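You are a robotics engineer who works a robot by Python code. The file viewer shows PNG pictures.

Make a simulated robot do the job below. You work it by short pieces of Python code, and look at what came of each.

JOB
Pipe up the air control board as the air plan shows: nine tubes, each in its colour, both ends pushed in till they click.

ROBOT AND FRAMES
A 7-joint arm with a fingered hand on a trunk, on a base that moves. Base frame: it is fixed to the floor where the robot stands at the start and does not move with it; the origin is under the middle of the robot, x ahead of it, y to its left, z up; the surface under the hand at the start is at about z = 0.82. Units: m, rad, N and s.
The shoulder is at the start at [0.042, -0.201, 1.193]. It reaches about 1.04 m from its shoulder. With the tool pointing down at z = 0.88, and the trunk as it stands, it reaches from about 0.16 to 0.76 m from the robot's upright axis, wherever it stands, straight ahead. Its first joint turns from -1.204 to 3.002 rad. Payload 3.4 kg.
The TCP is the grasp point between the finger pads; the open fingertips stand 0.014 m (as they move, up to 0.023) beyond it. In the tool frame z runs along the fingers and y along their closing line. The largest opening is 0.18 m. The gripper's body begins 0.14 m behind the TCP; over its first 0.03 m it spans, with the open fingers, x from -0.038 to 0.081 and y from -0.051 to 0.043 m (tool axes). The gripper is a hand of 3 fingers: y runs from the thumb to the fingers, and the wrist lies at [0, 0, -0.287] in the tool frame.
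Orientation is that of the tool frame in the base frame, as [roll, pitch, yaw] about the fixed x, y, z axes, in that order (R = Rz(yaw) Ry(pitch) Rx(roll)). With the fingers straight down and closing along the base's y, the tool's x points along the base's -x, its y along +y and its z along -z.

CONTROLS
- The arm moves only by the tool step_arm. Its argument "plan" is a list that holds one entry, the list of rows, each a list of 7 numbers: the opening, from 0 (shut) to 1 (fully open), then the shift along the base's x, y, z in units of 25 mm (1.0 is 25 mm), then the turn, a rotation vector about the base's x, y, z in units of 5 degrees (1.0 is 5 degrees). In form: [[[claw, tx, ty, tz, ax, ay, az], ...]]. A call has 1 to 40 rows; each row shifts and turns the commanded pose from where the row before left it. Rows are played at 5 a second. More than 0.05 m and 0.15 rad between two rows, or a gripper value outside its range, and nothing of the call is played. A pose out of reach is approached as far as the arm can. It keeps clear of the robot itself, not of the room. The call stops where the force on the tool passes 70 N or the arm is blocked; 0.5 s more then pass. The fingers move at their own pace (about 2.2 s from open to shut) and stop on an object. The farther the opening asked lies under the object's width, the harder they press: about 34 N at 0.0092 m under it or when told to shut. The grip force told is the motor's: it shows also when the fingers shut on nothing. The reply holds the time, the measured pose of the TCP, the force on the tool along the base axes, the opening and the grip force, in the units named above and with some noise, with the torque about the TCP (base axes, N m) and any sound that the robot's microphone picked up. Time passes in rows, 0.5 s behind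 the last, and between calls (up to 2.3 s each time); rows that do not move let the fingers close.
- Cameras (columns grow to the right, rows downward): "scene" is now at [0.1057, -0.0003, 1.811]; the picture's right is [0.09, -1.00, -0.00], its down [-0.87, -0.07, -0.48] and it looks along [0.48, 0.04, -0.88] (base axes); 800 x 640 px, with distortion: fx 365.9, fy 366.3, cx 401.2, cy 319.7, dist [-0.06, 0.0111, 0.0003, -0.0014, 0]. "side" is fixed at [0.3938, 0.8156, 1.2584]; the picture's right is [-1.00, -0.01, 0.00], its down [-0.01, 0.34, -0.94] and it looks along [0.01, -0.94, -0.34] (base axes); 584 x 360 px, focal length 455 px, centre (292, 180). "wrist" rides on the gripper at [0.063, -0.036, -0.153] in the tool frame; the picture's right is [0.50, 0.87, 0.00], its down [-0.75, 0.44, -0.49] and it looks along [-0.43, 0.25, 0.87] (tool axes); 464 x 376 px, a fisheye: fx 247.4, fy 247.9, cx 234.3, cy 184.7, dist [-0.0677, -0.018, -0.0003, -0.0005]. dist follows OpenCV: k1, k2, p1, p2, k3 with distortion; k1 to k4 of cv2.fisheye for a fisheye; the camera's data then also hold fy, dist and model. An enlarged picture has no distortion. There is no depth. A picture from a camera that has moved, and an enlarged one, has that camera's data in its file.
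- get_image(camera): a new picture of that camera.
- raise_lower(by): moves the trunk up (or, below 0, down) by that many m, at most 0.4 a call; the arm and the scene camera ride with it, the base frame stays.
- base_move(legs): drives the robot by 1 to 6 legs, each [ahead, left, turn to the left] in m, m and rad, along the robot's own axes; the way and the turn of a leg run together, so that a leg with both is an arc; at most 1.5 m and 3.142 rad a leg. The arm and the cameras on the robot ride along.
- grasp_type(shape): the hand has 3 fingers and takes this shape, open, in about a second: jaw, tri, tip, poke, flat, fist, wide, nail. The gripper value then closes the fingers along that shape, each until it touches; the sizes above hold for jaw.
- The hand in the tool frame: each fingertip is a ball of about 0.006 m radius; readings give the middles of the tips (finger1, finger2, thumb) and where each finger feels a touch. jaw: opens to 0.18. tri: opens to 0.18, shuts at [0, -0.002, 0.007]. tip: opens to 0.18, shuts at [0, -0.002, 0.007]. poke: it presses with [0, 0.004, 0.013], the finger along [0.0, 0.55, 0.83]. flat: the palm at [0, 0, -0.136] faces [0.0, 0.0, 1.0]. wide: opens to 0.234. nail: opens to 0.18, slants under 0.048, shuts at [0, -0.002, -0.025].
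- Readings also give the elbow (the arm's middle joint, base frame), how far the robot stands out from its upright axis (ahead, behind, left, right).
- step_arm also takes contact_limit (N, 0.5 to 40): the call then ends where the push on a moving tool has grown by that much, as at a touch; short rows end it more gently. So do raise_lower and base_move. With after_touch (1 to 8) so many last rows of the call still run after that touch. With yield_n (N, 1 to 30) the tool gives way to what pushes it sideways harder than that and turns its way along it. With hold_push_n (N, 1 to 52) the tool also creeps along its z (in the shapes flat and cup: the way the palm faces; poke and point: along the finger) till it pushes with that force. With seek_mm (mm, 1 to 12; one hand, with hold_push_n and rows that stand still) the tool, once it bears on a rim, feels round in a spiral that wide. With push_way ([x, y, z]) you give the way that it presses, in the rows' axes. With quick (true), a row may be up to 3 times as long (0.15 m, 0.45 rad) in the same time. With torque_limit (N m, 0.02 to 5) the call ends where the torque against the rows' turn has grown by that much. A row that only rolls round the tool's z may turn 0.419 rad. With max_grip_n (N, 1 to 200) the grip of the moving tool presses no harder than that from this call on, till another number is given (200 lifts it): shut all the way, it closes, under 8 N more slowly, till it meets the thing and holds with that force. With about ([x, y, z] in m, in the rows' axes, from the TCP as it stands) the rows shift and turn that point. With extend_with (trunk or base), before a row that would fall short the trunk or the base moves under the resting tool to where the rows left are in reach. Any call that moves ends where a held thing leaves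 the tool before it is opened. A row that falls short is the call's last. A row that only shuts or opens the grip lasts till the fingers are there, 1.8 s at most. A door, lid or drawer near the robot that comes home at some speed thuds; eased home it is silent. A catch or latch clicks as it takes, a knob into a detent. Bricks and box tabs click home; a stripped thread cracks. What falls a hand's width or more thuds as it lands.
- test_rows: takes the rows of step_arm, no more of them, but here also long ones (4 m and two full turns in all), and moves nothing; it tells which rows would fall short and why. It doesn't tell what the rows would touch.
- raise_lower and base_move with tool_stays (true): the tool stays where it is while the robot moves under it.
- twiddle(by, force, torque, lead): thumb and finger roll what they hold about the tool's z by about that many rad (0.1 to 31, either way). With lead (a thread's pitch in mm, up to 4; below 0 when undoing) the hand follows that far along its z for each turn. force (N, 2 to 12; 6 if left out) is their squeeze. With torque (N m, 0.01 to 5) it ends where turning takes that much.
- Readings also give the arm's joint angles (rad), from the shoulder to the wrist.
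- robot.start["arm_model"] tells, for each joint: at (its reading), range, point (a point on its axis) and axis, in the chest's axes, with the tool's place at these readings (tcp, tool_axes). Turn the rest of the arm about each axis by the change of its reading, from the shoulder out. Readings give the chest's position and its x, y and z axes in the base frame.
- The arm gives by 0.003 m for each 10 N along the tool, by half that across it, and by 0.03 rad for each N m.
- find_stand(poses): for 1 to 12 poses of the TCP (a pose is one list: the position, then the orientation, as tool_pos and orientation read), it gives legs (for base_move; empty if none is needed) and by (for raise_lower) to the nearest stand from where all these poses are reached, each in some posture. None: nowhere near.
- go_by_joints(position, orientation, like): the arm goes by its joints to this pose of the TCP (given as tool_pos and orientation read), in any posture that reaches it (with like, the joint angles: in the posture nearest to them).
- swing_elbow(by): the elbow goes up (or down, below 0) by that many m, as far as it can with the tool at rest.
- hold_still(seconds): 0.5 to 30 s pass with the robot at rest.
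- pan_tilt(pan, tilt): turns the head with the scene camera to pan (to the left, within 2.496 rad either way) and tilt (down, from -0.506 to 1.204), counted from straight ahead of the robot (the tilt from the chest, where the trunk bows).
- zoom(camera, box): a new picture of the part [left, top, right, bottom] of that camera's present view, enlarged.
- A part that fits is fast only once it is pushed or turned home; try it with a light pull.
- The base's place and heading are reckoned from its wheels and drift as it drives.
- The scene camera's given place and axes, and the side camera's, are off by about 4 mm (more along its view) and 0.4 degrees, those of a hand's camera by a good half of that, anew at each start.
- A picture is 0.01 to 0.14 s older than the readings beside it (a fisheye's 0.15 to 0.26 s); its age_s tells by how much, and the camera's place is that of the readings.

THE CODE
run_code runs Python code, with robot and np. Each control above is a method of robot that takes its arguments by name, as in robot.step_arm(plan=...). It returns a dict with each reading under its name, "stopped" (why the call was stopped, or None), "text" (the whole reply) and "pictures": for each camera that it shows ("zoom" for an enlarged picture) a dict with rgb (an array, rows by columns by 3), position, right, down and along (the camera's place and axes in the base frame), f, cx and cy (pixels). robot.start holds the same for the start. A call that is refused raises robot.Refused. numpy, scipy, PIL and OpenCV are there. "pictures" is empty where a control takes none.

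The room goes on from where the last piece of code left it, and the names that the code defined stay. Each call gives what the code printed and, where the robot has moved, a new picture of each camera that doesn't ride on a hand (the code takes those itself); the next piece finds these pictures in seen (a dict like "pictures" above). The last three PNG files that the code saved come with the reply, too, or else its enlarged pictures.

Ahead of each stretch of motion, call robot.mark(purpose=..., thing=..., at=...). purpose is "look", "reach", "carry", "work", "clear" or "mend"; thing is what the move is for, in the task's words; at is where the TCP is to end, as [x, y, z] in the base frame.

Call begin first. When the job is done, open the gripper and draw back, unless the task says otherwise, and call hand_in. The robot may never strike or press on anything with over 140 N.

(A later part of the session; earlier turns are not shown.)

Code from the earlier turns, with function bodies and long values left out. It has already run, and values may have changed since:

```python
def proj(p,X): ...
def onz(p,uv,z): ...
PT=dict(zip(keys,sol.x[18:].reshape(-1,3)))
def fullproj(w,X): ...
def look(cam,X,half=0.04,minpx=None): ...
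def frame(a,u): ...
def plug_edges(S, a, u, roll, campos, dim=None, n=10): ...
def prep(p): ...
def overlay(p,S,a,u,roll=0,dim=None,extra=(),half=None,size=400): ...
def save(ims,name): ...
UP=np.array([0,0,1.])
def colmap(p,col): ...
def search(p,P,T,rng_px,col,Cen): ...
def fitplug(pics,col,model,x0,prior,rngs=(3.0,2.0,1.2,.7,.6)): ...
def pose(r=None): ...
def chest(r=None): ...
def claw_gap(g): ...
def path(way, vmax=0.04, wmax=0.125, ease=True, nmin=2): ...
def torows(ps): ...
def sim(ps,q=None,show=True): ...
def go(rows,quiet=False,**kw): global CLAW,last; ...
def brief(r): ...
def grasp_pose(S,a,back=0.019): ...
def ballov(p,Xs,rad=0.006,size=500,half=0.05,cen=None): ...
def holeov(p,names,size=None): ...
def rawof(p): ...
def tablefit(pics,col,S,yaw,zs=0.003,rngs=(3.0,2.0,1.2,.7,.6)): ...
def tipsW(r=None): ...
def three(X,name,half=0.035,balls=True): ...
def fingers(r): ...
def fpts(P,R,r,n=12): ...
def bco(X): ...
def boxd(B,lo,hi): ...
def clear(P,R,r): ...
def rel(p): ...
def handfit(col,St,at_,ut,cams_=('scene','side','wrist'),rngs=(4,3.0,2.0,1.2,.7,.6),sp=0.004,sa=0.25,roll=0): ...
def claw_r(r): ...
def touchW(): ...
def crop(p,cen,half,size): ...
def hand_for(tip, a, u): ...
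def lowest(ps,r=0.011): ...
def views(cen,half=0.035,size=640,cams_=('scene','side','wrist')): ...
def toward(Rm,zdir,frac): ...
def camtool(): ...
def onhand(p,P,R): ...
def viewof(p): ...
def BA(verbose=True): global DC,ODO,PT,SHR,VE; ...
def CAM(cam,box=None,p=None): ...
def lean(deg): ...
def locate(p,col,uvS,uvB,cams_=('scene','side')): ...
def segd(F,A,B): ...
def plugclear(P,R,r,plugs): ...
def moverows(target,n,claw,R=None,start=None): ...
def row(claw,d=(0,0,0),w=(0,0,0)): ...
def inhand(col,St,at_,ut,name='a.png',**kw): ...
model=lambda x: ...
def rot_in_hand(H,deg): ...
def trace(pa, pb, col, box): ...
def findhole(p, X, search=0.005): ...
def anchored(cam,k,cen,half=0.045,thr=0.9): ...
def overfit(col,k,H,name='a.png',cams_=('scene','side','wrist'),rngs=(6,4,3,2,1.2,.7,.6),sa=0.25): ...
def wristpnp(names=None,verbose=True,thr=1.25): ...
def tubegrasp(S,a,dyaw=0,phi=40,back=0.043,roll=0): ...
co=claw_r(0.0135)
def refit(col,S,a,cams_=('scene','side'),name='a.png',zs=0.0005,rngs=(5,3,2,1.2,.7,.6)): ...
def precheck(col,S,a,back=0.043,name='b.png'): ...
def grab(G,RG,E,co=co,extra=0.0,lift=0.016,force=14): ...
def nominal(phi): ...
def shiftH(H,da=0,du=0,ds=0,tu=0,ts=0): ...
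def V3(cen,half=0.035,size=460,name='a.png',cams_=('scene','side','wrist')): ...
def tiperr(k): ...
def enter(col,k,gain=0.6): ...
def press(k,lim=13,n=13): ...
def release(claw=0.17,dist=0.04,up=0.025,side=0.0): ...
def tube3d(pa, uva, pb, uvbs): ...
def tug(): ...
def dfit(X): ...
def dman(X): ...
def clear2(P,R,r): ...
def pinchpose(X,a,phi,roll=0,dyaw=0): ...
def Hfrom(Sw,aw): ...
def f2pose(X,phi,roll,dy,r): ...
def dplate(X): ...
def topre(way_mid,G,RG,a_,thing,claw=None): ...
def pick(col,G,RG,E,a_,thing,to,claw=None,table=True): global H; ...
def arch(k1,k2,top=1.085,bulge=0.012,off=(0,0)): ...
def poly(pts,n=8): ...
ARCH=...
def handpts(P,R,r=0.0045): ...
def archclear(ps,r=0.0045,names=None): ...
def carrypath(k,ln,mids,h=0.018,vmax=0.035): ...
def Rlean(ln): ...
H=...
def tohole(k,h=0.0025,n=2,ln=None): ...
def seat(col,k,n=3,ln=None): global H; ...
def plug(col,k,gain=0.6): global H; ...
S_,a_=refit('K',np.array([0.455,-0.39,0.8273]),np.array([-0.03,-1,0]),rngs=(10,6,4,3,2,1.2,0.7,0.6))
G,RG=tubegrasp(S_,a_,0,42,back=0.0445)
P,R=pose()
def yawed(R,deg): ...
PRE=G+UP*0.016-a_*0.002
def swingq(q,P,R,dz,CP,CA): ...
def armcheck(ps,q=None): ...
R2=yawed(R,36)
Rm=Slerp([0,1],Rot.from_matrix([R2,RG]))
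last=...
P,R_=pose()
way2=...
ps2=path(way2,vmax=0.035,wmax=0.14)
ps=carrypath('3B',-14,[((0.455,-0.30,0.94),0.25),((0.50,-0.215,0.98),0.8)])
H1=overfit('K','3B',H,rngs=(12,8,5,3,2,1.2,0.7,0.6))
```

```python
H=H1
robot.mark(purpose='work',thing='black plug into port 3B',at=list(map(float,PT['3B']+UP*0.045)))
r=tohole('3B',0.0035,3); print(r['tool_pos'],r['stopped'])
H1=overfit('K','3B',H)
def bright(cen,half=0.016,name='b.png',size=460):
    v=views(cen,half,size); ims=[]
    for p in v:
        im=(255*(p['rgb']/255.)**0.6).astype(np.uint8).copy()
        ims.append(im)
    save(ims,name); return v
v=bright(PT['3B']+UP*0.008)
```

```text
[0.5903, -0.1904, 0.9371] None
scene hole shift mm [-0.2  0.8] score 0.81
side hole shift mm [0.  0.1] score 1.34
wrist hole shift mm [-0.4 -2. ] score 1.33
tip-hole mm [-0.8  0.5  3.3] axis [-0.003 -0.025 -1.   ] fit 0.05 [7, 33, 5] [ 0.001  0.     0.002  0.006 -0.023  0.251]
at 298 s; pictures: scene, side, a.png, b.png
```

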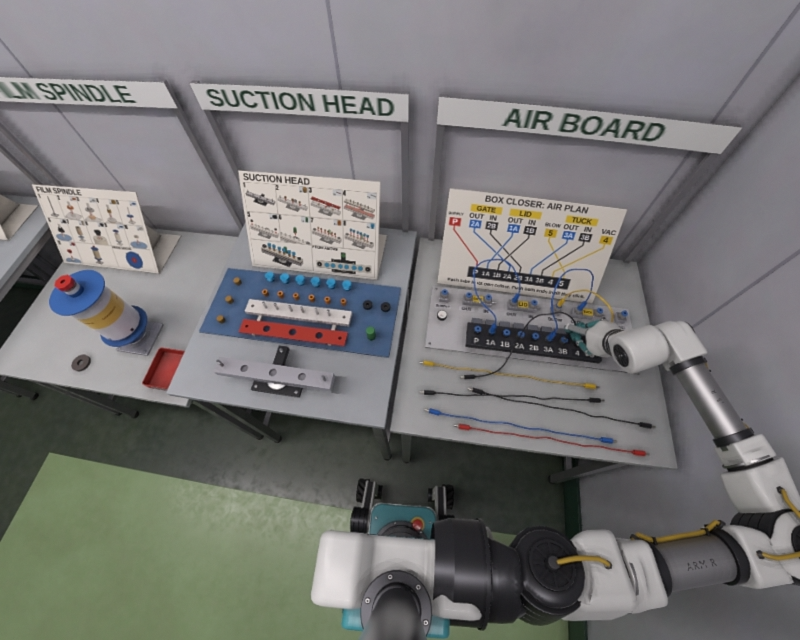

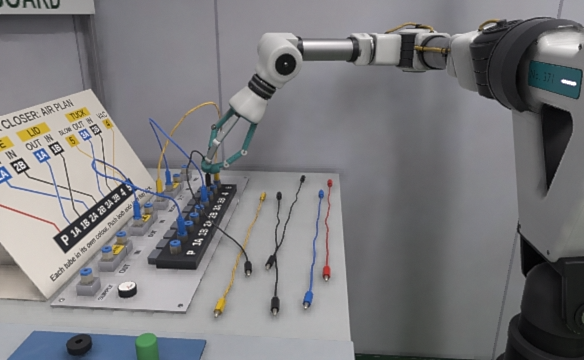

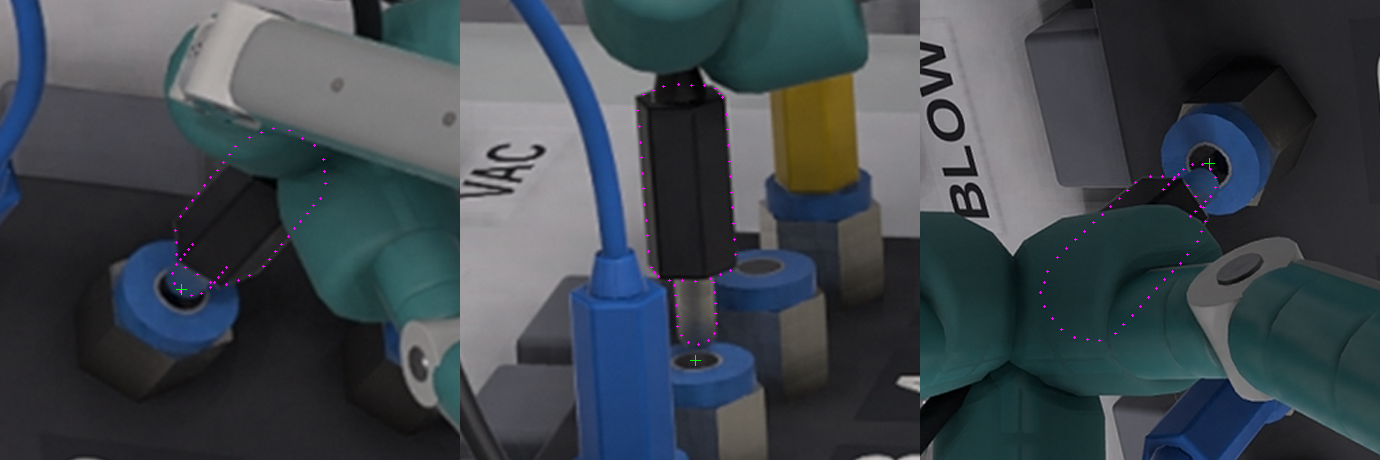

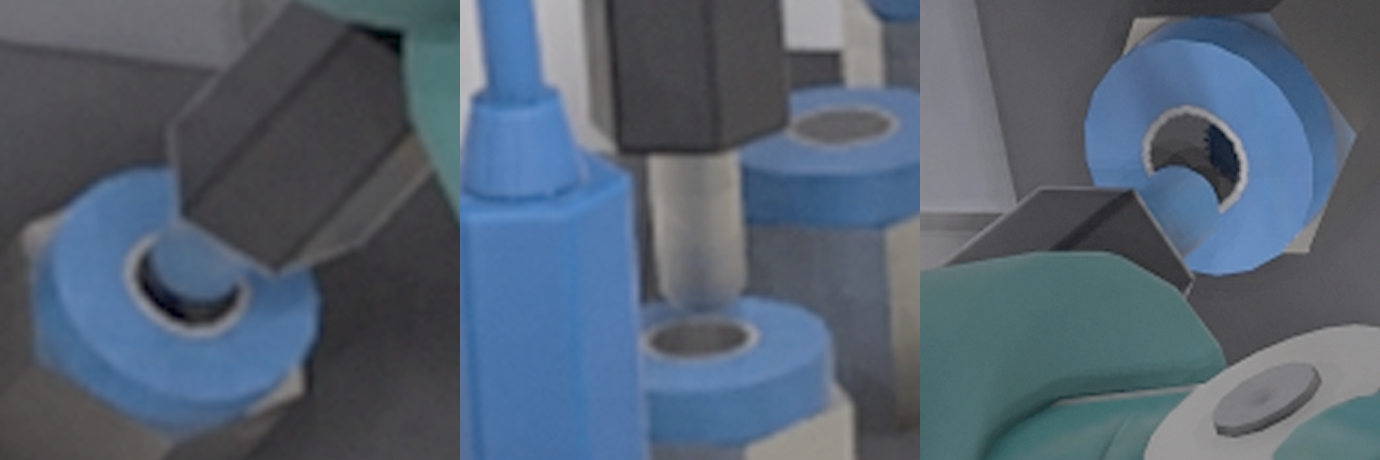

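```python
H=H1
H=plug('K','3B',gain=0.8)
p2=look('side',[0.55,-0.05,0.9],0.2); p1=look('scene',[0.55,-0.05,0.88],0.2); save([p1['rgb'],p2['rgb']],'b.png')
```

```text
err [-0.7531  0.5263  3.3018] depth mm 7.1 [-0.4, -0.1, -1.0]
time_s: 303.1 | tool_pos: [0.5885, -0.1891, 0.9163] | orientation: [-2.695, 0.45, -2.294] | ft_force: [-0.3, 1.5, 6.5] | ft_torque: [0.01, -0.03, 0.02] | gripper_width: 0.0 | finger_force: 20.4 | fingertips: [[0.0014, 0.0032, 0.0072], [-0.0046, 0.0041, 0.0071], [0.0, -0.0031, 0.0069]] | joint angles: [1.269, 1.51, -1.244, 1.848, -1.84, 0.948, 1.241] | elbow: [0.0963, -0.3335, 1.1839] | joints allow a turn about the tool's z of: [1.745, -4.189] | heard: snap | stopped in row 13: the force on the tool changed by as much as was asked; the commanded pose now lies on the row's line, as far along as the tool got
snap True
tug [0.5904, -0.1907, 0.9202] [0.3, 0.5, -2.5] stopped in row 5: the force on the tool changed by as much as was asked; the commanded pose now lies on the row's line, as far along as the tool got
at 305 s; pictures: scene, side, a.png, b.png
```

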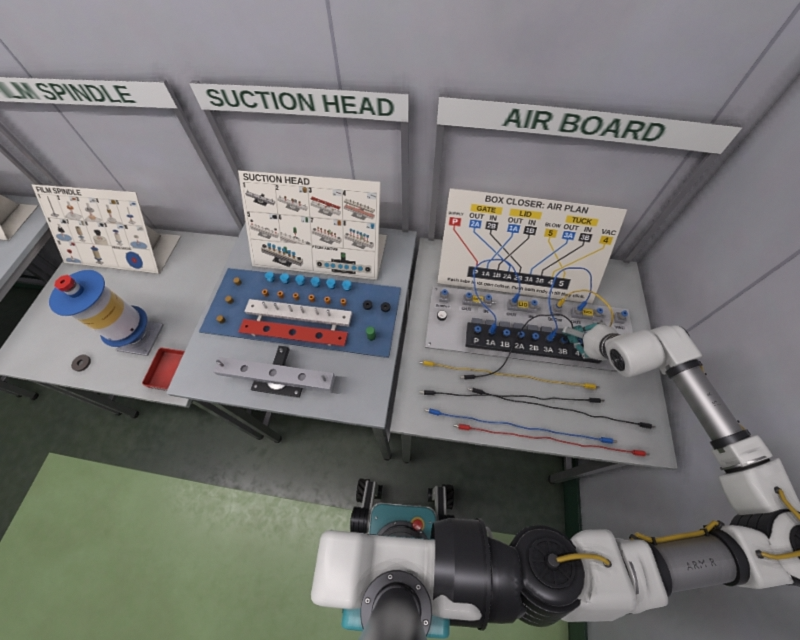

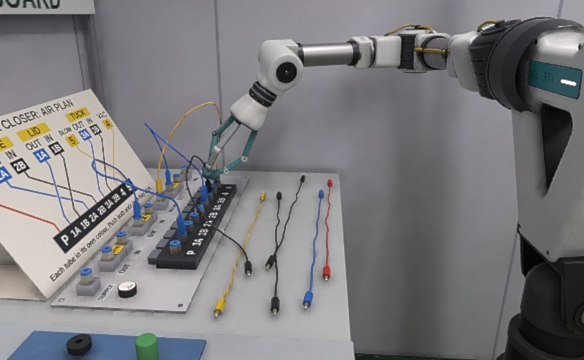

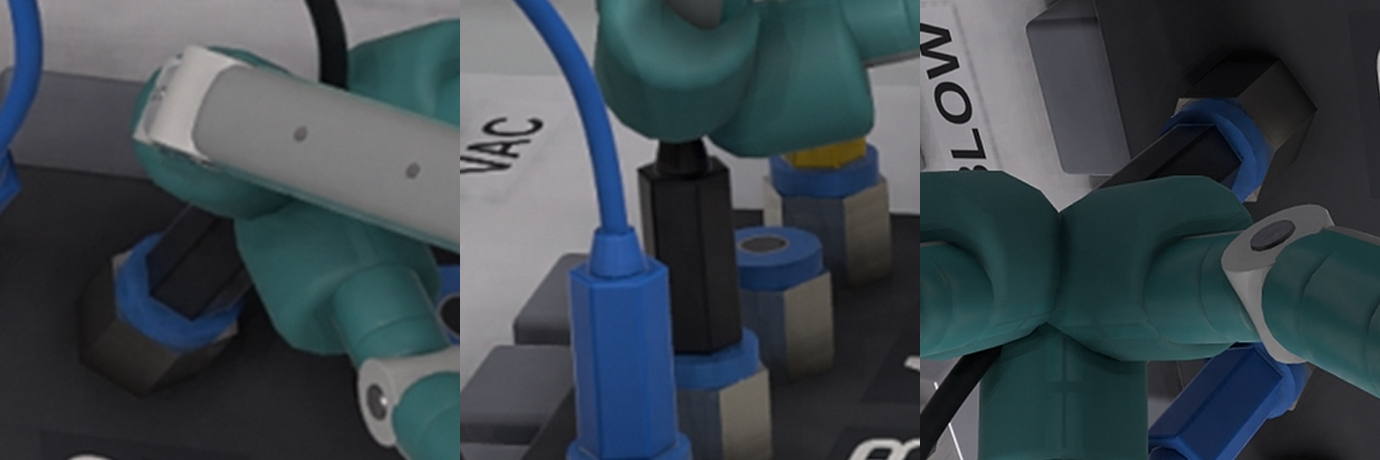

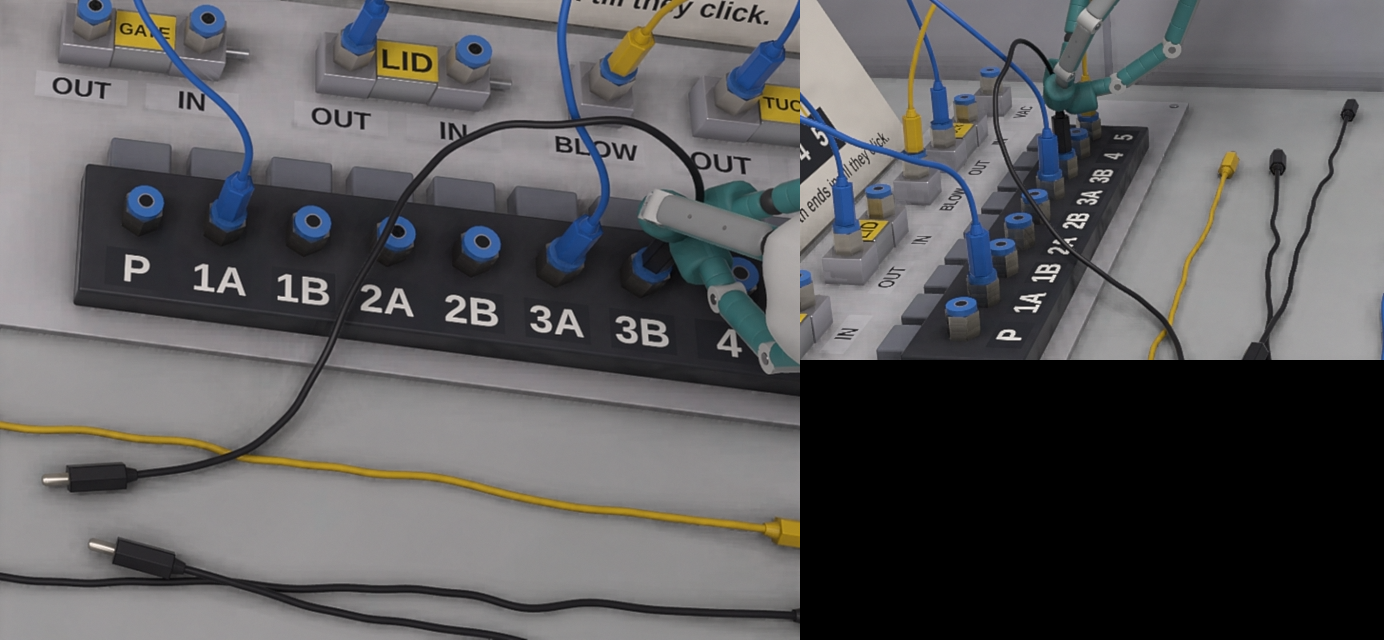

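```python
r=release(side=0.0)
pl=look('scene',[0.48,0.06,0.83],0.1); pls=look('side',[0.48,0.06,0.83],0.085)
save([pl['rgb'],pls['rgb']],'b.png')
S_,a_=refit('K',onz(p1,(68,479),0.8273),np.array([-0.1,1,0]),rngs=(8,5,3,2,1.2,0.7,0.6)); print(S_,a_,S_-a_*0.0445)
```

```text
released [0.5479, -0.2009, 0.9426] [0.2, -0.4, -0.5] None False
plug [0.4752 0.1003 0.8271 1.7102 0.0072 0.0764] 0.1 [30, 33]
[0.4752 0.1003 0.8271] [-0.139   0.9903  0.    ] [0.4814 0.0563 0.8271]
at 307 s; pictures: scene, side, b.png, a.png
```

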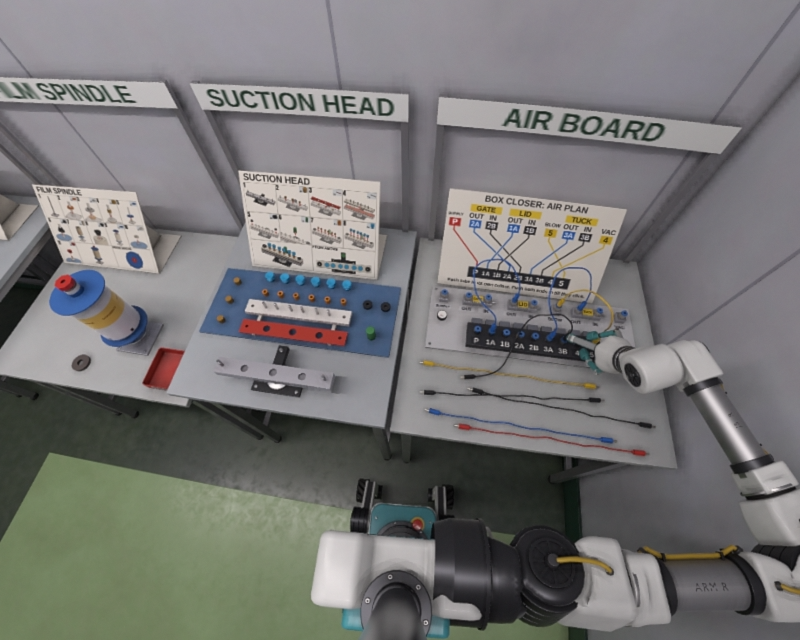

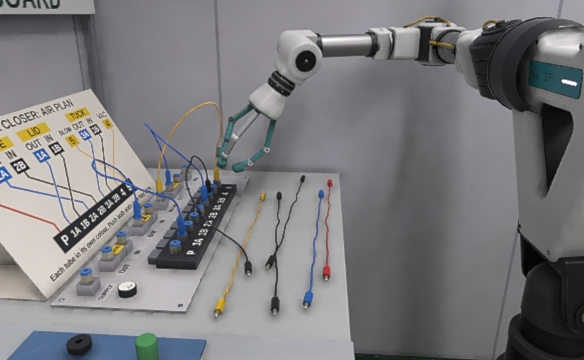

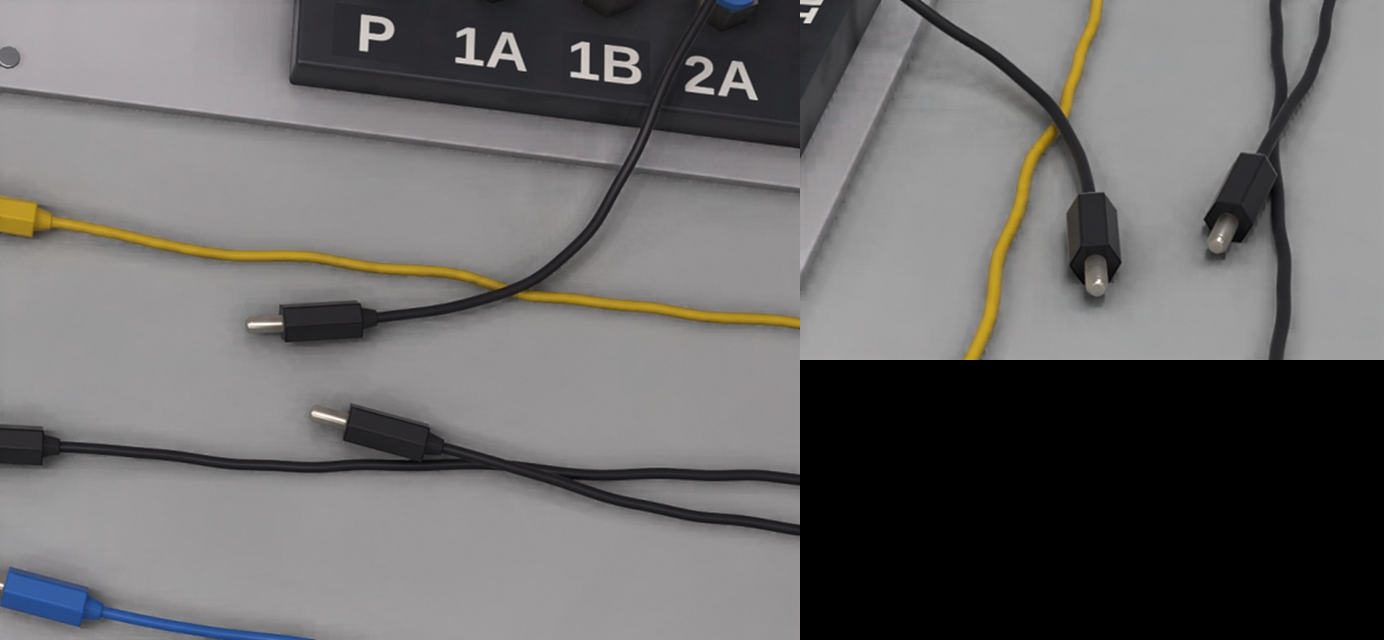

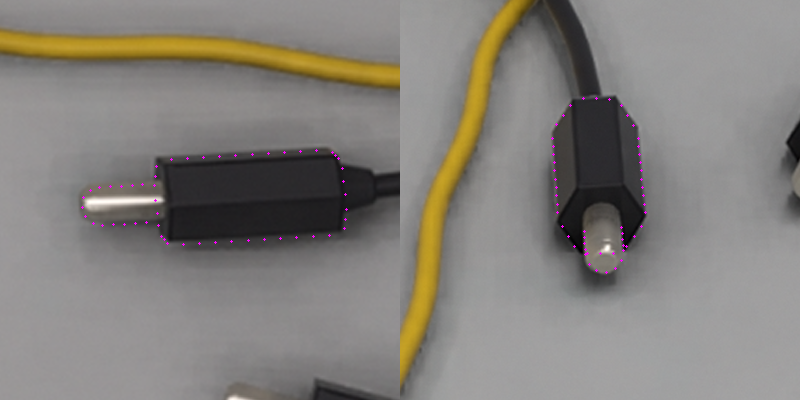

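```python
import inspect
from PIL import Image
p=robot.zoom(camera='scene',box=[200,130,640,482])['pictures']['zoom']
Image.fromarray(p['rgb']).save('a.png')
p=robot.get_image(camera='side')['pictures']['side']
Image.fromarray(p['rgb']).resize((1168,720),Image.LANCZOS).save('b.png')
print(pose())
```

```text
(array([ 0.5479, -0.2009,  0.9426]), array([[-0.6003, -0.5516,  0.5791],
       [-0.6746,  0.7382,  0.0038],
       [-0.4296, -0.3884, -0.8153]]))
at 307 s; pictures: a.png, b.png
```

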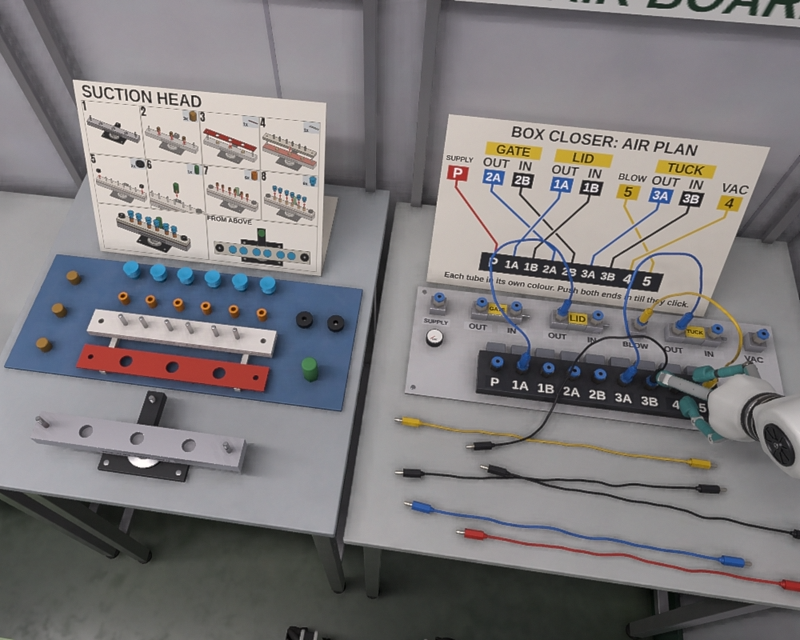

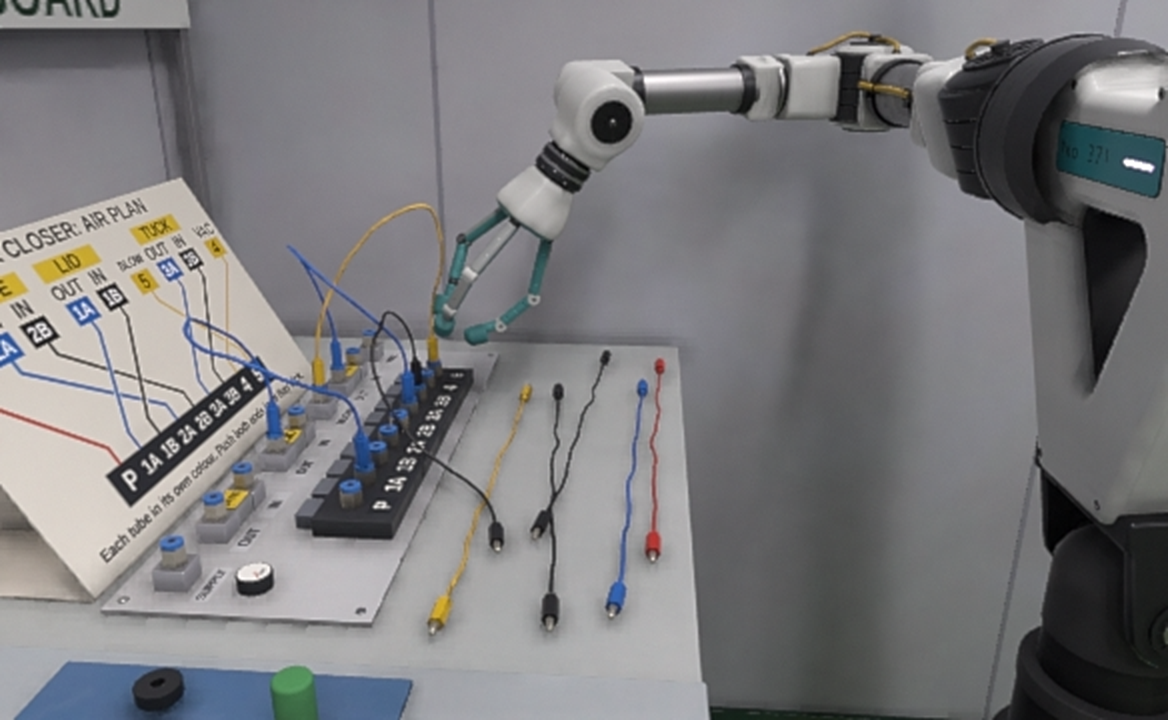

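```python
S_=np.array([0.4752,0.1003,0.8271]); a_=np.array([-0.139,0.990,0]); a_/=np.linalg.norm(a_)
S_,a_=refit('K',S_,a_,rngs=(4,3,2,1.2,0.7,0.6))
pl=look('scene',S_-a_*0.04,0.08); pls=look('side',S_-a_*0.04,0.08)
save([pl['rgb'],pls['rgb']],'b.png')
print(pl['rgb'].shape,pls['rgb'].shape)
K2L=(np.array([0.440,0.078,0.8272]),np.array([0.45,0.89,0]))
for roll in (0,-4,-8):
  for phi in (42,44,46):
    r_=0.0115
    G,RG=tubegrasp(S_,a_,0,phi,back=0.0445,roll=roll)
    G=G+UP*(0.8273-min(f[0][2] for f in fpts(G,RG,r_)))
    print(roll,phi,G.round(4),[np.round(f[0],4).tolist() for f in fpts(G,RG,r_)],plugclear(G,RG,r_,[(S_,a_)]),plugclear(G,RG,r_,[K2L]),clear2(G,RG,r_).min())
print(co)
```

```text
plug [0.4753 0.1005 0.8272 1.7087 0.0061 0.081 ] 0.09 [30, 33]
(640, 800, 3) (360, 584, 3)
0 42 [0.4817 0.0539 0.8363] [[0.48, 0.0667, 0.8401], [0.4914, 0.0566, 0.8273], [0.4717, 0.0539, 0.8273]] [np.float64(0.0085), np.float64(0.0113), np.float64(0.0113)] [np.float64(0.0371), np.float64(0.0491), np.float64(0.0324)] 0.0233
0 44 [0.4817 0.0542 0.8363] [[0.4799, 0.0671, 0.8397], [0.4914, 0.0566, 0.8273], [0.4717, 0.0538, 0.8273]] [np.float64(0.0079), np.float64(0.0114), np.float64(0.0114)] [np.float64(0.0368), np.float64(0.0491), np.float64(0.0324)] 0.0251
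0 46 [0.4817 0.0544 0.8363] [[0.4798, 0.0675, 0.8393], [0.4914, 0.0565, 0.8273], [0.4717, 0.0538, 0.8273]] [np.float64(0.0074), np.float64(0.0114), np.float64(0.0114)] [np.float64(0.0366), np.float64(0.0491), np.float64(0.0324)] 0.0268
-4 42 [0.4812 0.0538 0.8369] [[0.4792, 0.0666, 0.8408], [0.4915, 0.0566, 0.8287], [0.4718, 0.0539, 0.8273]] [np.float64(0.0091), np.float64(0.0115), np.float64(0.0113)] [np.float64(0.0366), np.float64(0.0491), np.float64(0.0324)] 0.0278
-4 44 [0.4812 0.0541 0.837 ] [[0.4791, 0.067, 0.8404], [0.4915, 0.0566, 0.8287], [0.4718, 0.0539, 0.8273]] [np.float64(0.0085), np.float64(0.0115), np.float64(0.0113)] [np.float64(0.0363), np.float64(0.0492), np.float64(0.0325)] 0.0296
-4 46 [0.4811 0.0544 0.837 ] [[0.4791, 0.0673, 0.8399], [0.4915, 0.0565, 0.8287], [0.4718, 0.0538, 0.8273]] [np.float64(0.008), np.float64(0.0115), np.float64(0.0113)] [np.float64(0.0361), np.float64(0.0492), np.float64(0.0325)] 0.0296
-8 42 [0.4807 0.0538 0.8376] [[0.4784, 0.0665, 0.8414], [0.4915, 0.0566, 0.8301], [0.472, 0.0539, 0.8273]] [np.float64(0.0096), np.float64(0.0117), np.float64(0.0112)] [np.float64(0.0361), np.float64(0.0492), np.float64(0.0326)] 0.0296
-8 44 [0.4806 0.054  0.8376] [[0.4784, 0.0669, 0.841], [0.4915, 0.0566, 0.8301], [0.472, 0.0539, 0.8273]] [np.float64(0.0091), np.float64(0.0117), np.float64(0.0112)] [np.float64(0.0358), np.float64(0.0492), np.float64(0.0326)] 0.0286
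-8 46 [0.4806 0.0543 0.8376] [[0.4784, 0.0672, 0.8406], [0.4915, 0.0565, 0.8301], [0.472, 0.0538, 0.8273]] [np.float64(0.0085), np.float64(0.0117), np.float64(0.0112)] [np.float64(0.0356), np.float64(0.0492), np.float64(0.0326)] 0.0277
0.08333333333333333
at 307 s; pictures: a.png, b.png
```

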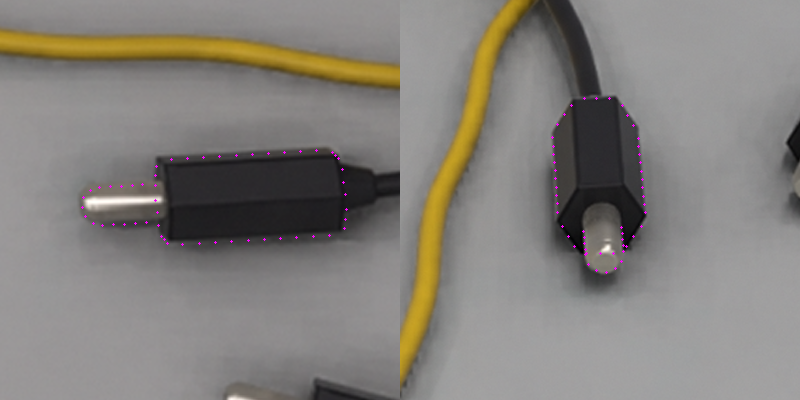

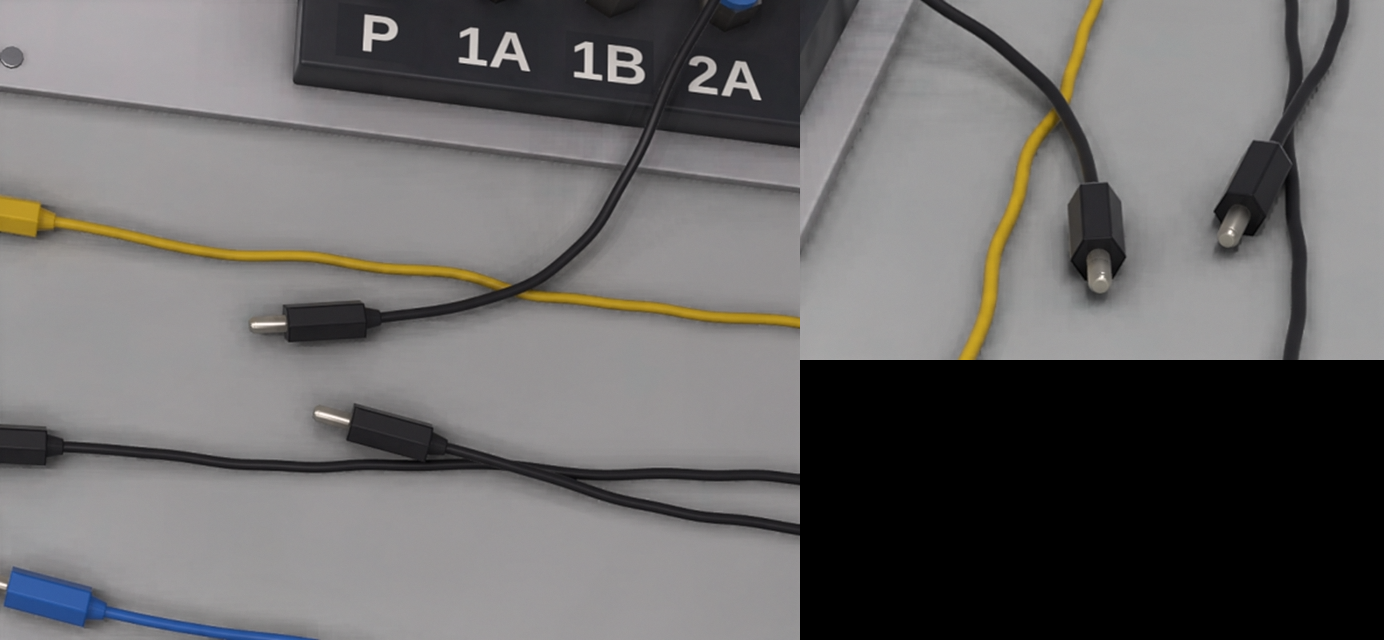

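```python
Ypts=np.array([onz(pl,uv,0.8235) for uv in [(300,257),(400,269),(450,273),(500,287),(550,298),(620,307)]]);print(Ypts.round(4))
side_poly=[(1092-800,178),(1085-800,150),(1065-800,110),(1030-800,72),(980-800,35),(925-800,0)]
for uv in [(400,316),(430,313),(480,301),(520,288),(560,263),(600,224),(640,150)]:
    print(uv,tube3d(pl,uv,pls,side_poly))
G,RG=tubegrasp(S_,a_,0,44,back=0.0445,roll=-6); r_=0.0115
G=G+UP*(0.8273-min(f[0][2] for f in fpts(G,RG,r_)))
print(G,RG.round(2)); print(pose())
print([ (k,v.shape) for k,v in ARCH.items()])
print(last['joint angles'])
```

```text
[[ 0.503   0.0945  0.8235]
 [ 0.501   0.0584  0.8235]
 [ 0.5008  0.0403  0.8235]
 [ 0.4967  0.0225  0.8235]
 [ 0.4938  0.0047  0.8235]
 [ 0.4922 -0.0202  0.8235]]
(400, 316) (np.float64(0.2916709871845441), array([0.481 , 0.0598, 0.8285]))
(430, 313) (np.float64(0.1866929899884287), array([0.4833, 0.0488, 0.8275]))
(480, 301) (np.float64(0.2641558928579205), array([0.4892, 0.0308, 0.8275]))
(520, 288) (np.float64(0.2014208361944529), array([0.4955, 0.0161, 0.827 ]))
(560, 263) (np.float64(0.5211445816039004), array([0.5054, 0.0017, 0.829 ]))
(600, 224) (np.float64(0.10264134788421861), array([ 0.5204, -0.0128,  0.832 ]))
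(640, 150) (np.float64(33.65766736214007), array([ 0.5469, -0.0268,  0.8405]))
[0.4809 0.0541 0.8373] [[-0.64  0.77 -0.03]
 [ 0.52  0.46  0.72]
 [ 0.57  0.45 -0.69]]
(array([ 0.5479, -0.2009,  0.9426]), array([[-0.6003, -0.5516,  0.5791],
       [-0.6746,  0.7382,  0.0038],
       [-0.4296, -0.3884, -0.8153]]))
[('Y1', (44, 3)), ('e', (64, 3)), ('a', (64, 3))]
[1.269, 1.632, -1.21, 1.943, -1.775, 0.967, 1.213]
at 307 s; pictures: none, as the robot has not moved
```

```python
cl=claw_r(0.0115); print(cl)
r=topre([((0.495,-0.135,0.955),0.3),((0.47,-0.03,0.925),0.72)],G,RG,a_,'black tube, left plug (for TUCK IN)',claw=cl)
if r: S2,a2=precheck('K',S_,a_); print(S2-S_, tipsW())
```

```text
0.06111111111111111
time_s: 311.4 | tool_pos: [0.4817, 0.0528, 0.8534] | orientation: [2.562, -0.608, 2.466] | ft_force: [0.6, -0.2, 0.6] | mean force: [0.17, 0.06, -0.32] | ft_torque: [-0.06, 0.01, -0.04] | gripper_width: 0.0113 | finger_force: 0.1 | fingertips: [[0.0101, 0.0065, 0.0075], [-0.0103, 0.0054, 0.0068], [-0.0005, -0.0123, 0.0071]] | joint angles: [1.042, 1.253, -1.304, 1.67, -0.935, 1.101, 2.524] | elbow: [0.1687, -0.3085, 1.1135] | joints allow a turn about the tool's z of: [0.524, -5.585]
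PRE [0.4812 0.0521 0.8533]
plug [ 0.4741  0.098   0.8273  1.6483 -0.0893  0.3833] 0.07 [17]
[-0.0012 -0.0024  0.0001] [[0.48   0.0664 0.8569]
 [0.4922 0.0549 0.8453]
 [0.4724 0.0521 0.8427]]
at 311 s; pictures: scene, side, c.png, b.png
```

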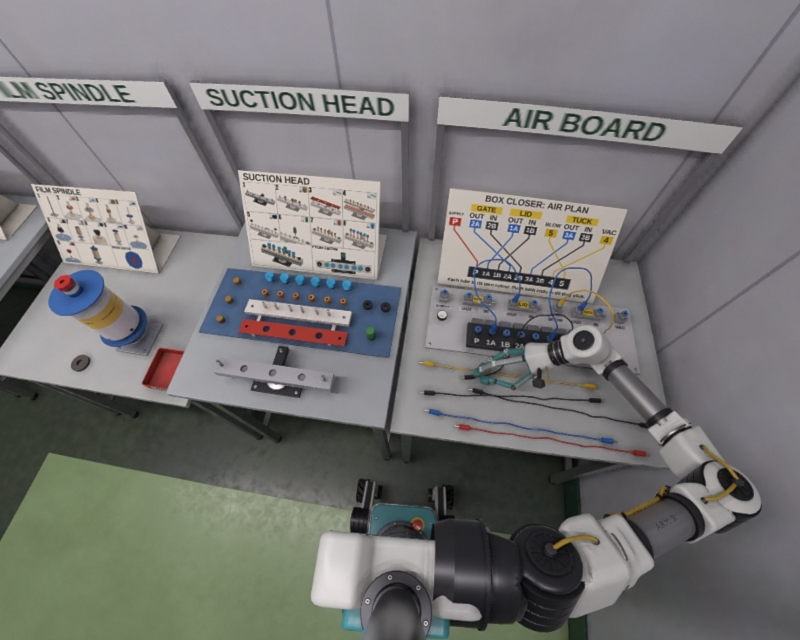

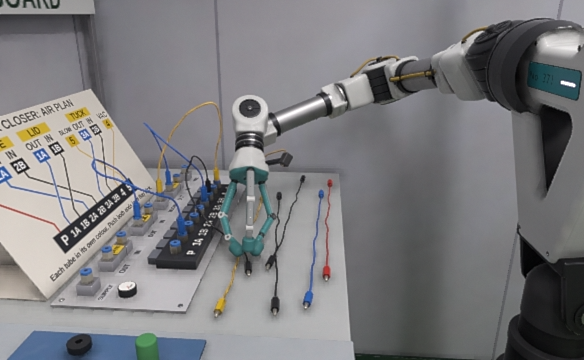

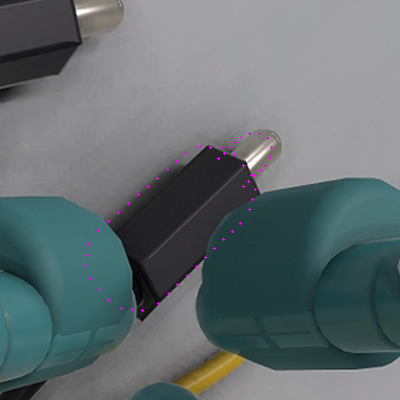

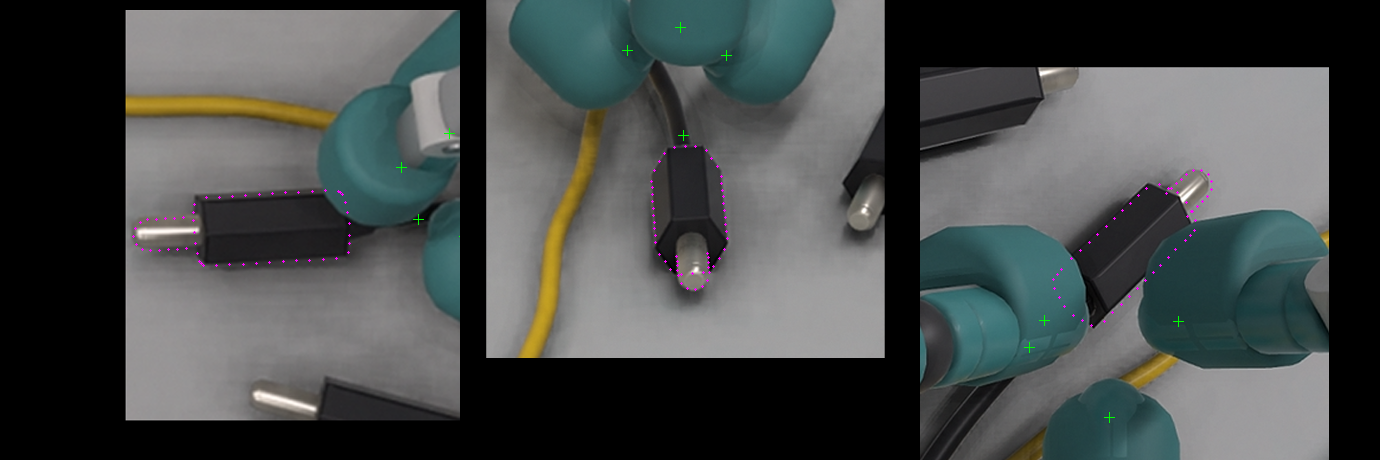

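```python
E=np.array([0.0007,0.0008,0])
pick('K',G,RG,E,a_,'black tube to TUCK IN','TI',claw=cl)
print(H)
```

```text
down [0.4794, 0.0516, 0.8374] [0.3, -0.3, 0.9] [[0.4778, 0.0652, 0.8408], [0.4899, 0.0536, 0.8292], [0.47, 0.0509, 0.8267]] [None, None, [0.4715, 0.0534, 0.8188]]
shut [0.4796, 0.0521, 0.8342] [-1.5, -0.8, 5.4] [[0.4809, 0.0627, 0.8324], [0.4876, 0.0584, 0.8272], [0.4776, 0.0567, 0.8285]] []
up [0.4805, 0.0476, 0.871] [[0.0035, 0.0055, 0.0081], [-0.0053, 0.0042, 0.0094], [0.0005, -0.0036, 0.0076]]
plug [0.4746 0.0988 0.8539] [-0.126  0.949 -0.288] roll 0.36 0.17 [20, 24, 19]
tips (along,up,side) [[-0.0445, 0.003, 0.0026], [-0.0473, -0.005, 0.0058], [-0.0481, -0.0031, -0.0039]] phi 27.5
{'S': array([0.0208, 0.0112, 0.0489]), 'a': array([0.4125, 0.2089, 0.8867]), 'u': array([ 0.77  ,  0.4402, -0.462 ])}
at 317 s; pictures: scene, side, b.png, a.png
```

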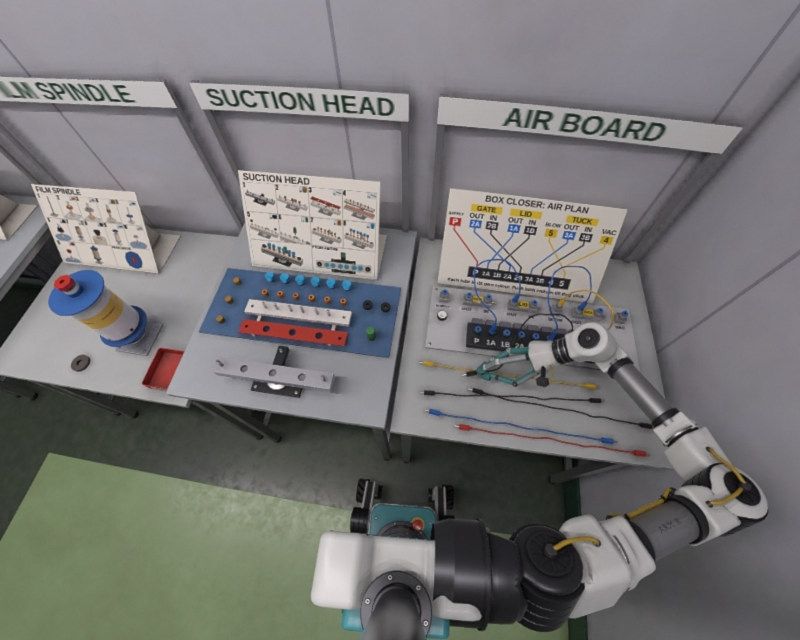

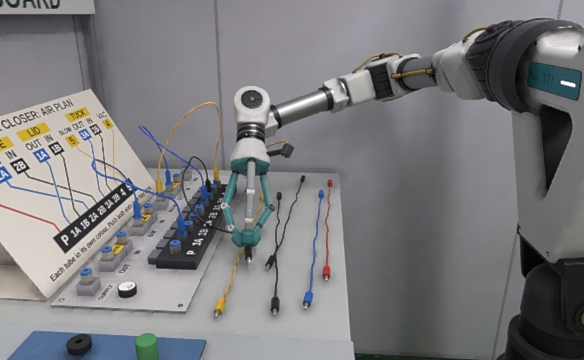

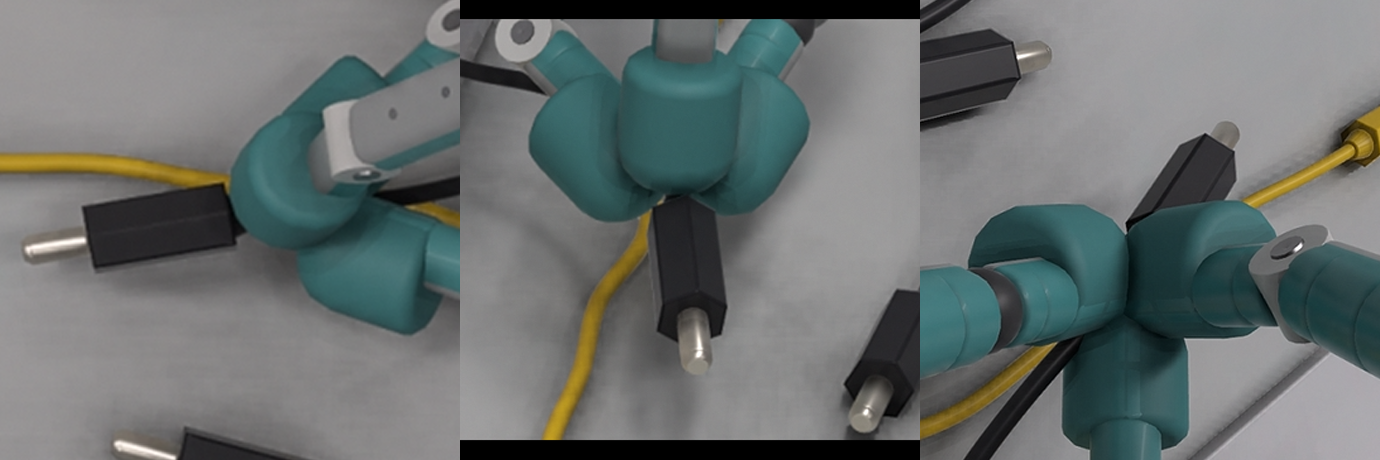

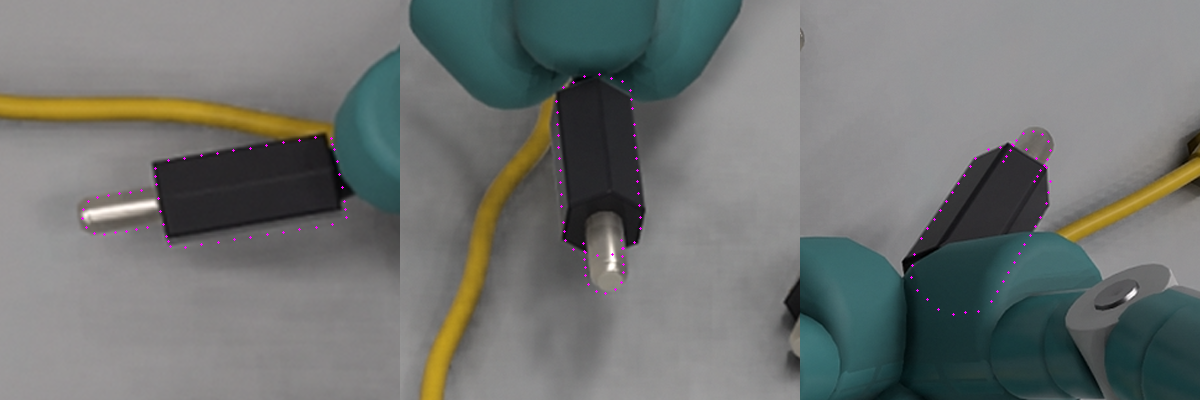

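```python
cen=np.array([0.68,-0.22,0.96])
pa=look('scene',cen,0.2); pb=look('side',cen,0.2)
import cv2
def drawA(p,names=None,sc=1):
    im=np.ascontiguousarray(p['rgb'].copy())
    if sc!=1: im=cv2.resize(im,None,fx=sc,fy=sc,interpolation=cv2.INTER_CUBIC)
    for nm,A in ARCH.items():
        if names and nm not in names: continue
        for X in A:
            q=np.ravel(proj(p,X))[:2]*sc; cv2.circle(im,(int(q[0]),int(q[1])),1,(255,0,255),-1)
    return im
Image.fromarray(drawA(pa,sc=1.5)).save('a.png'); Image.fromarray(drawA(pb,sc=2)).save('b.png')
```

```text
at 317 s; pictures: a.png, b.png
```

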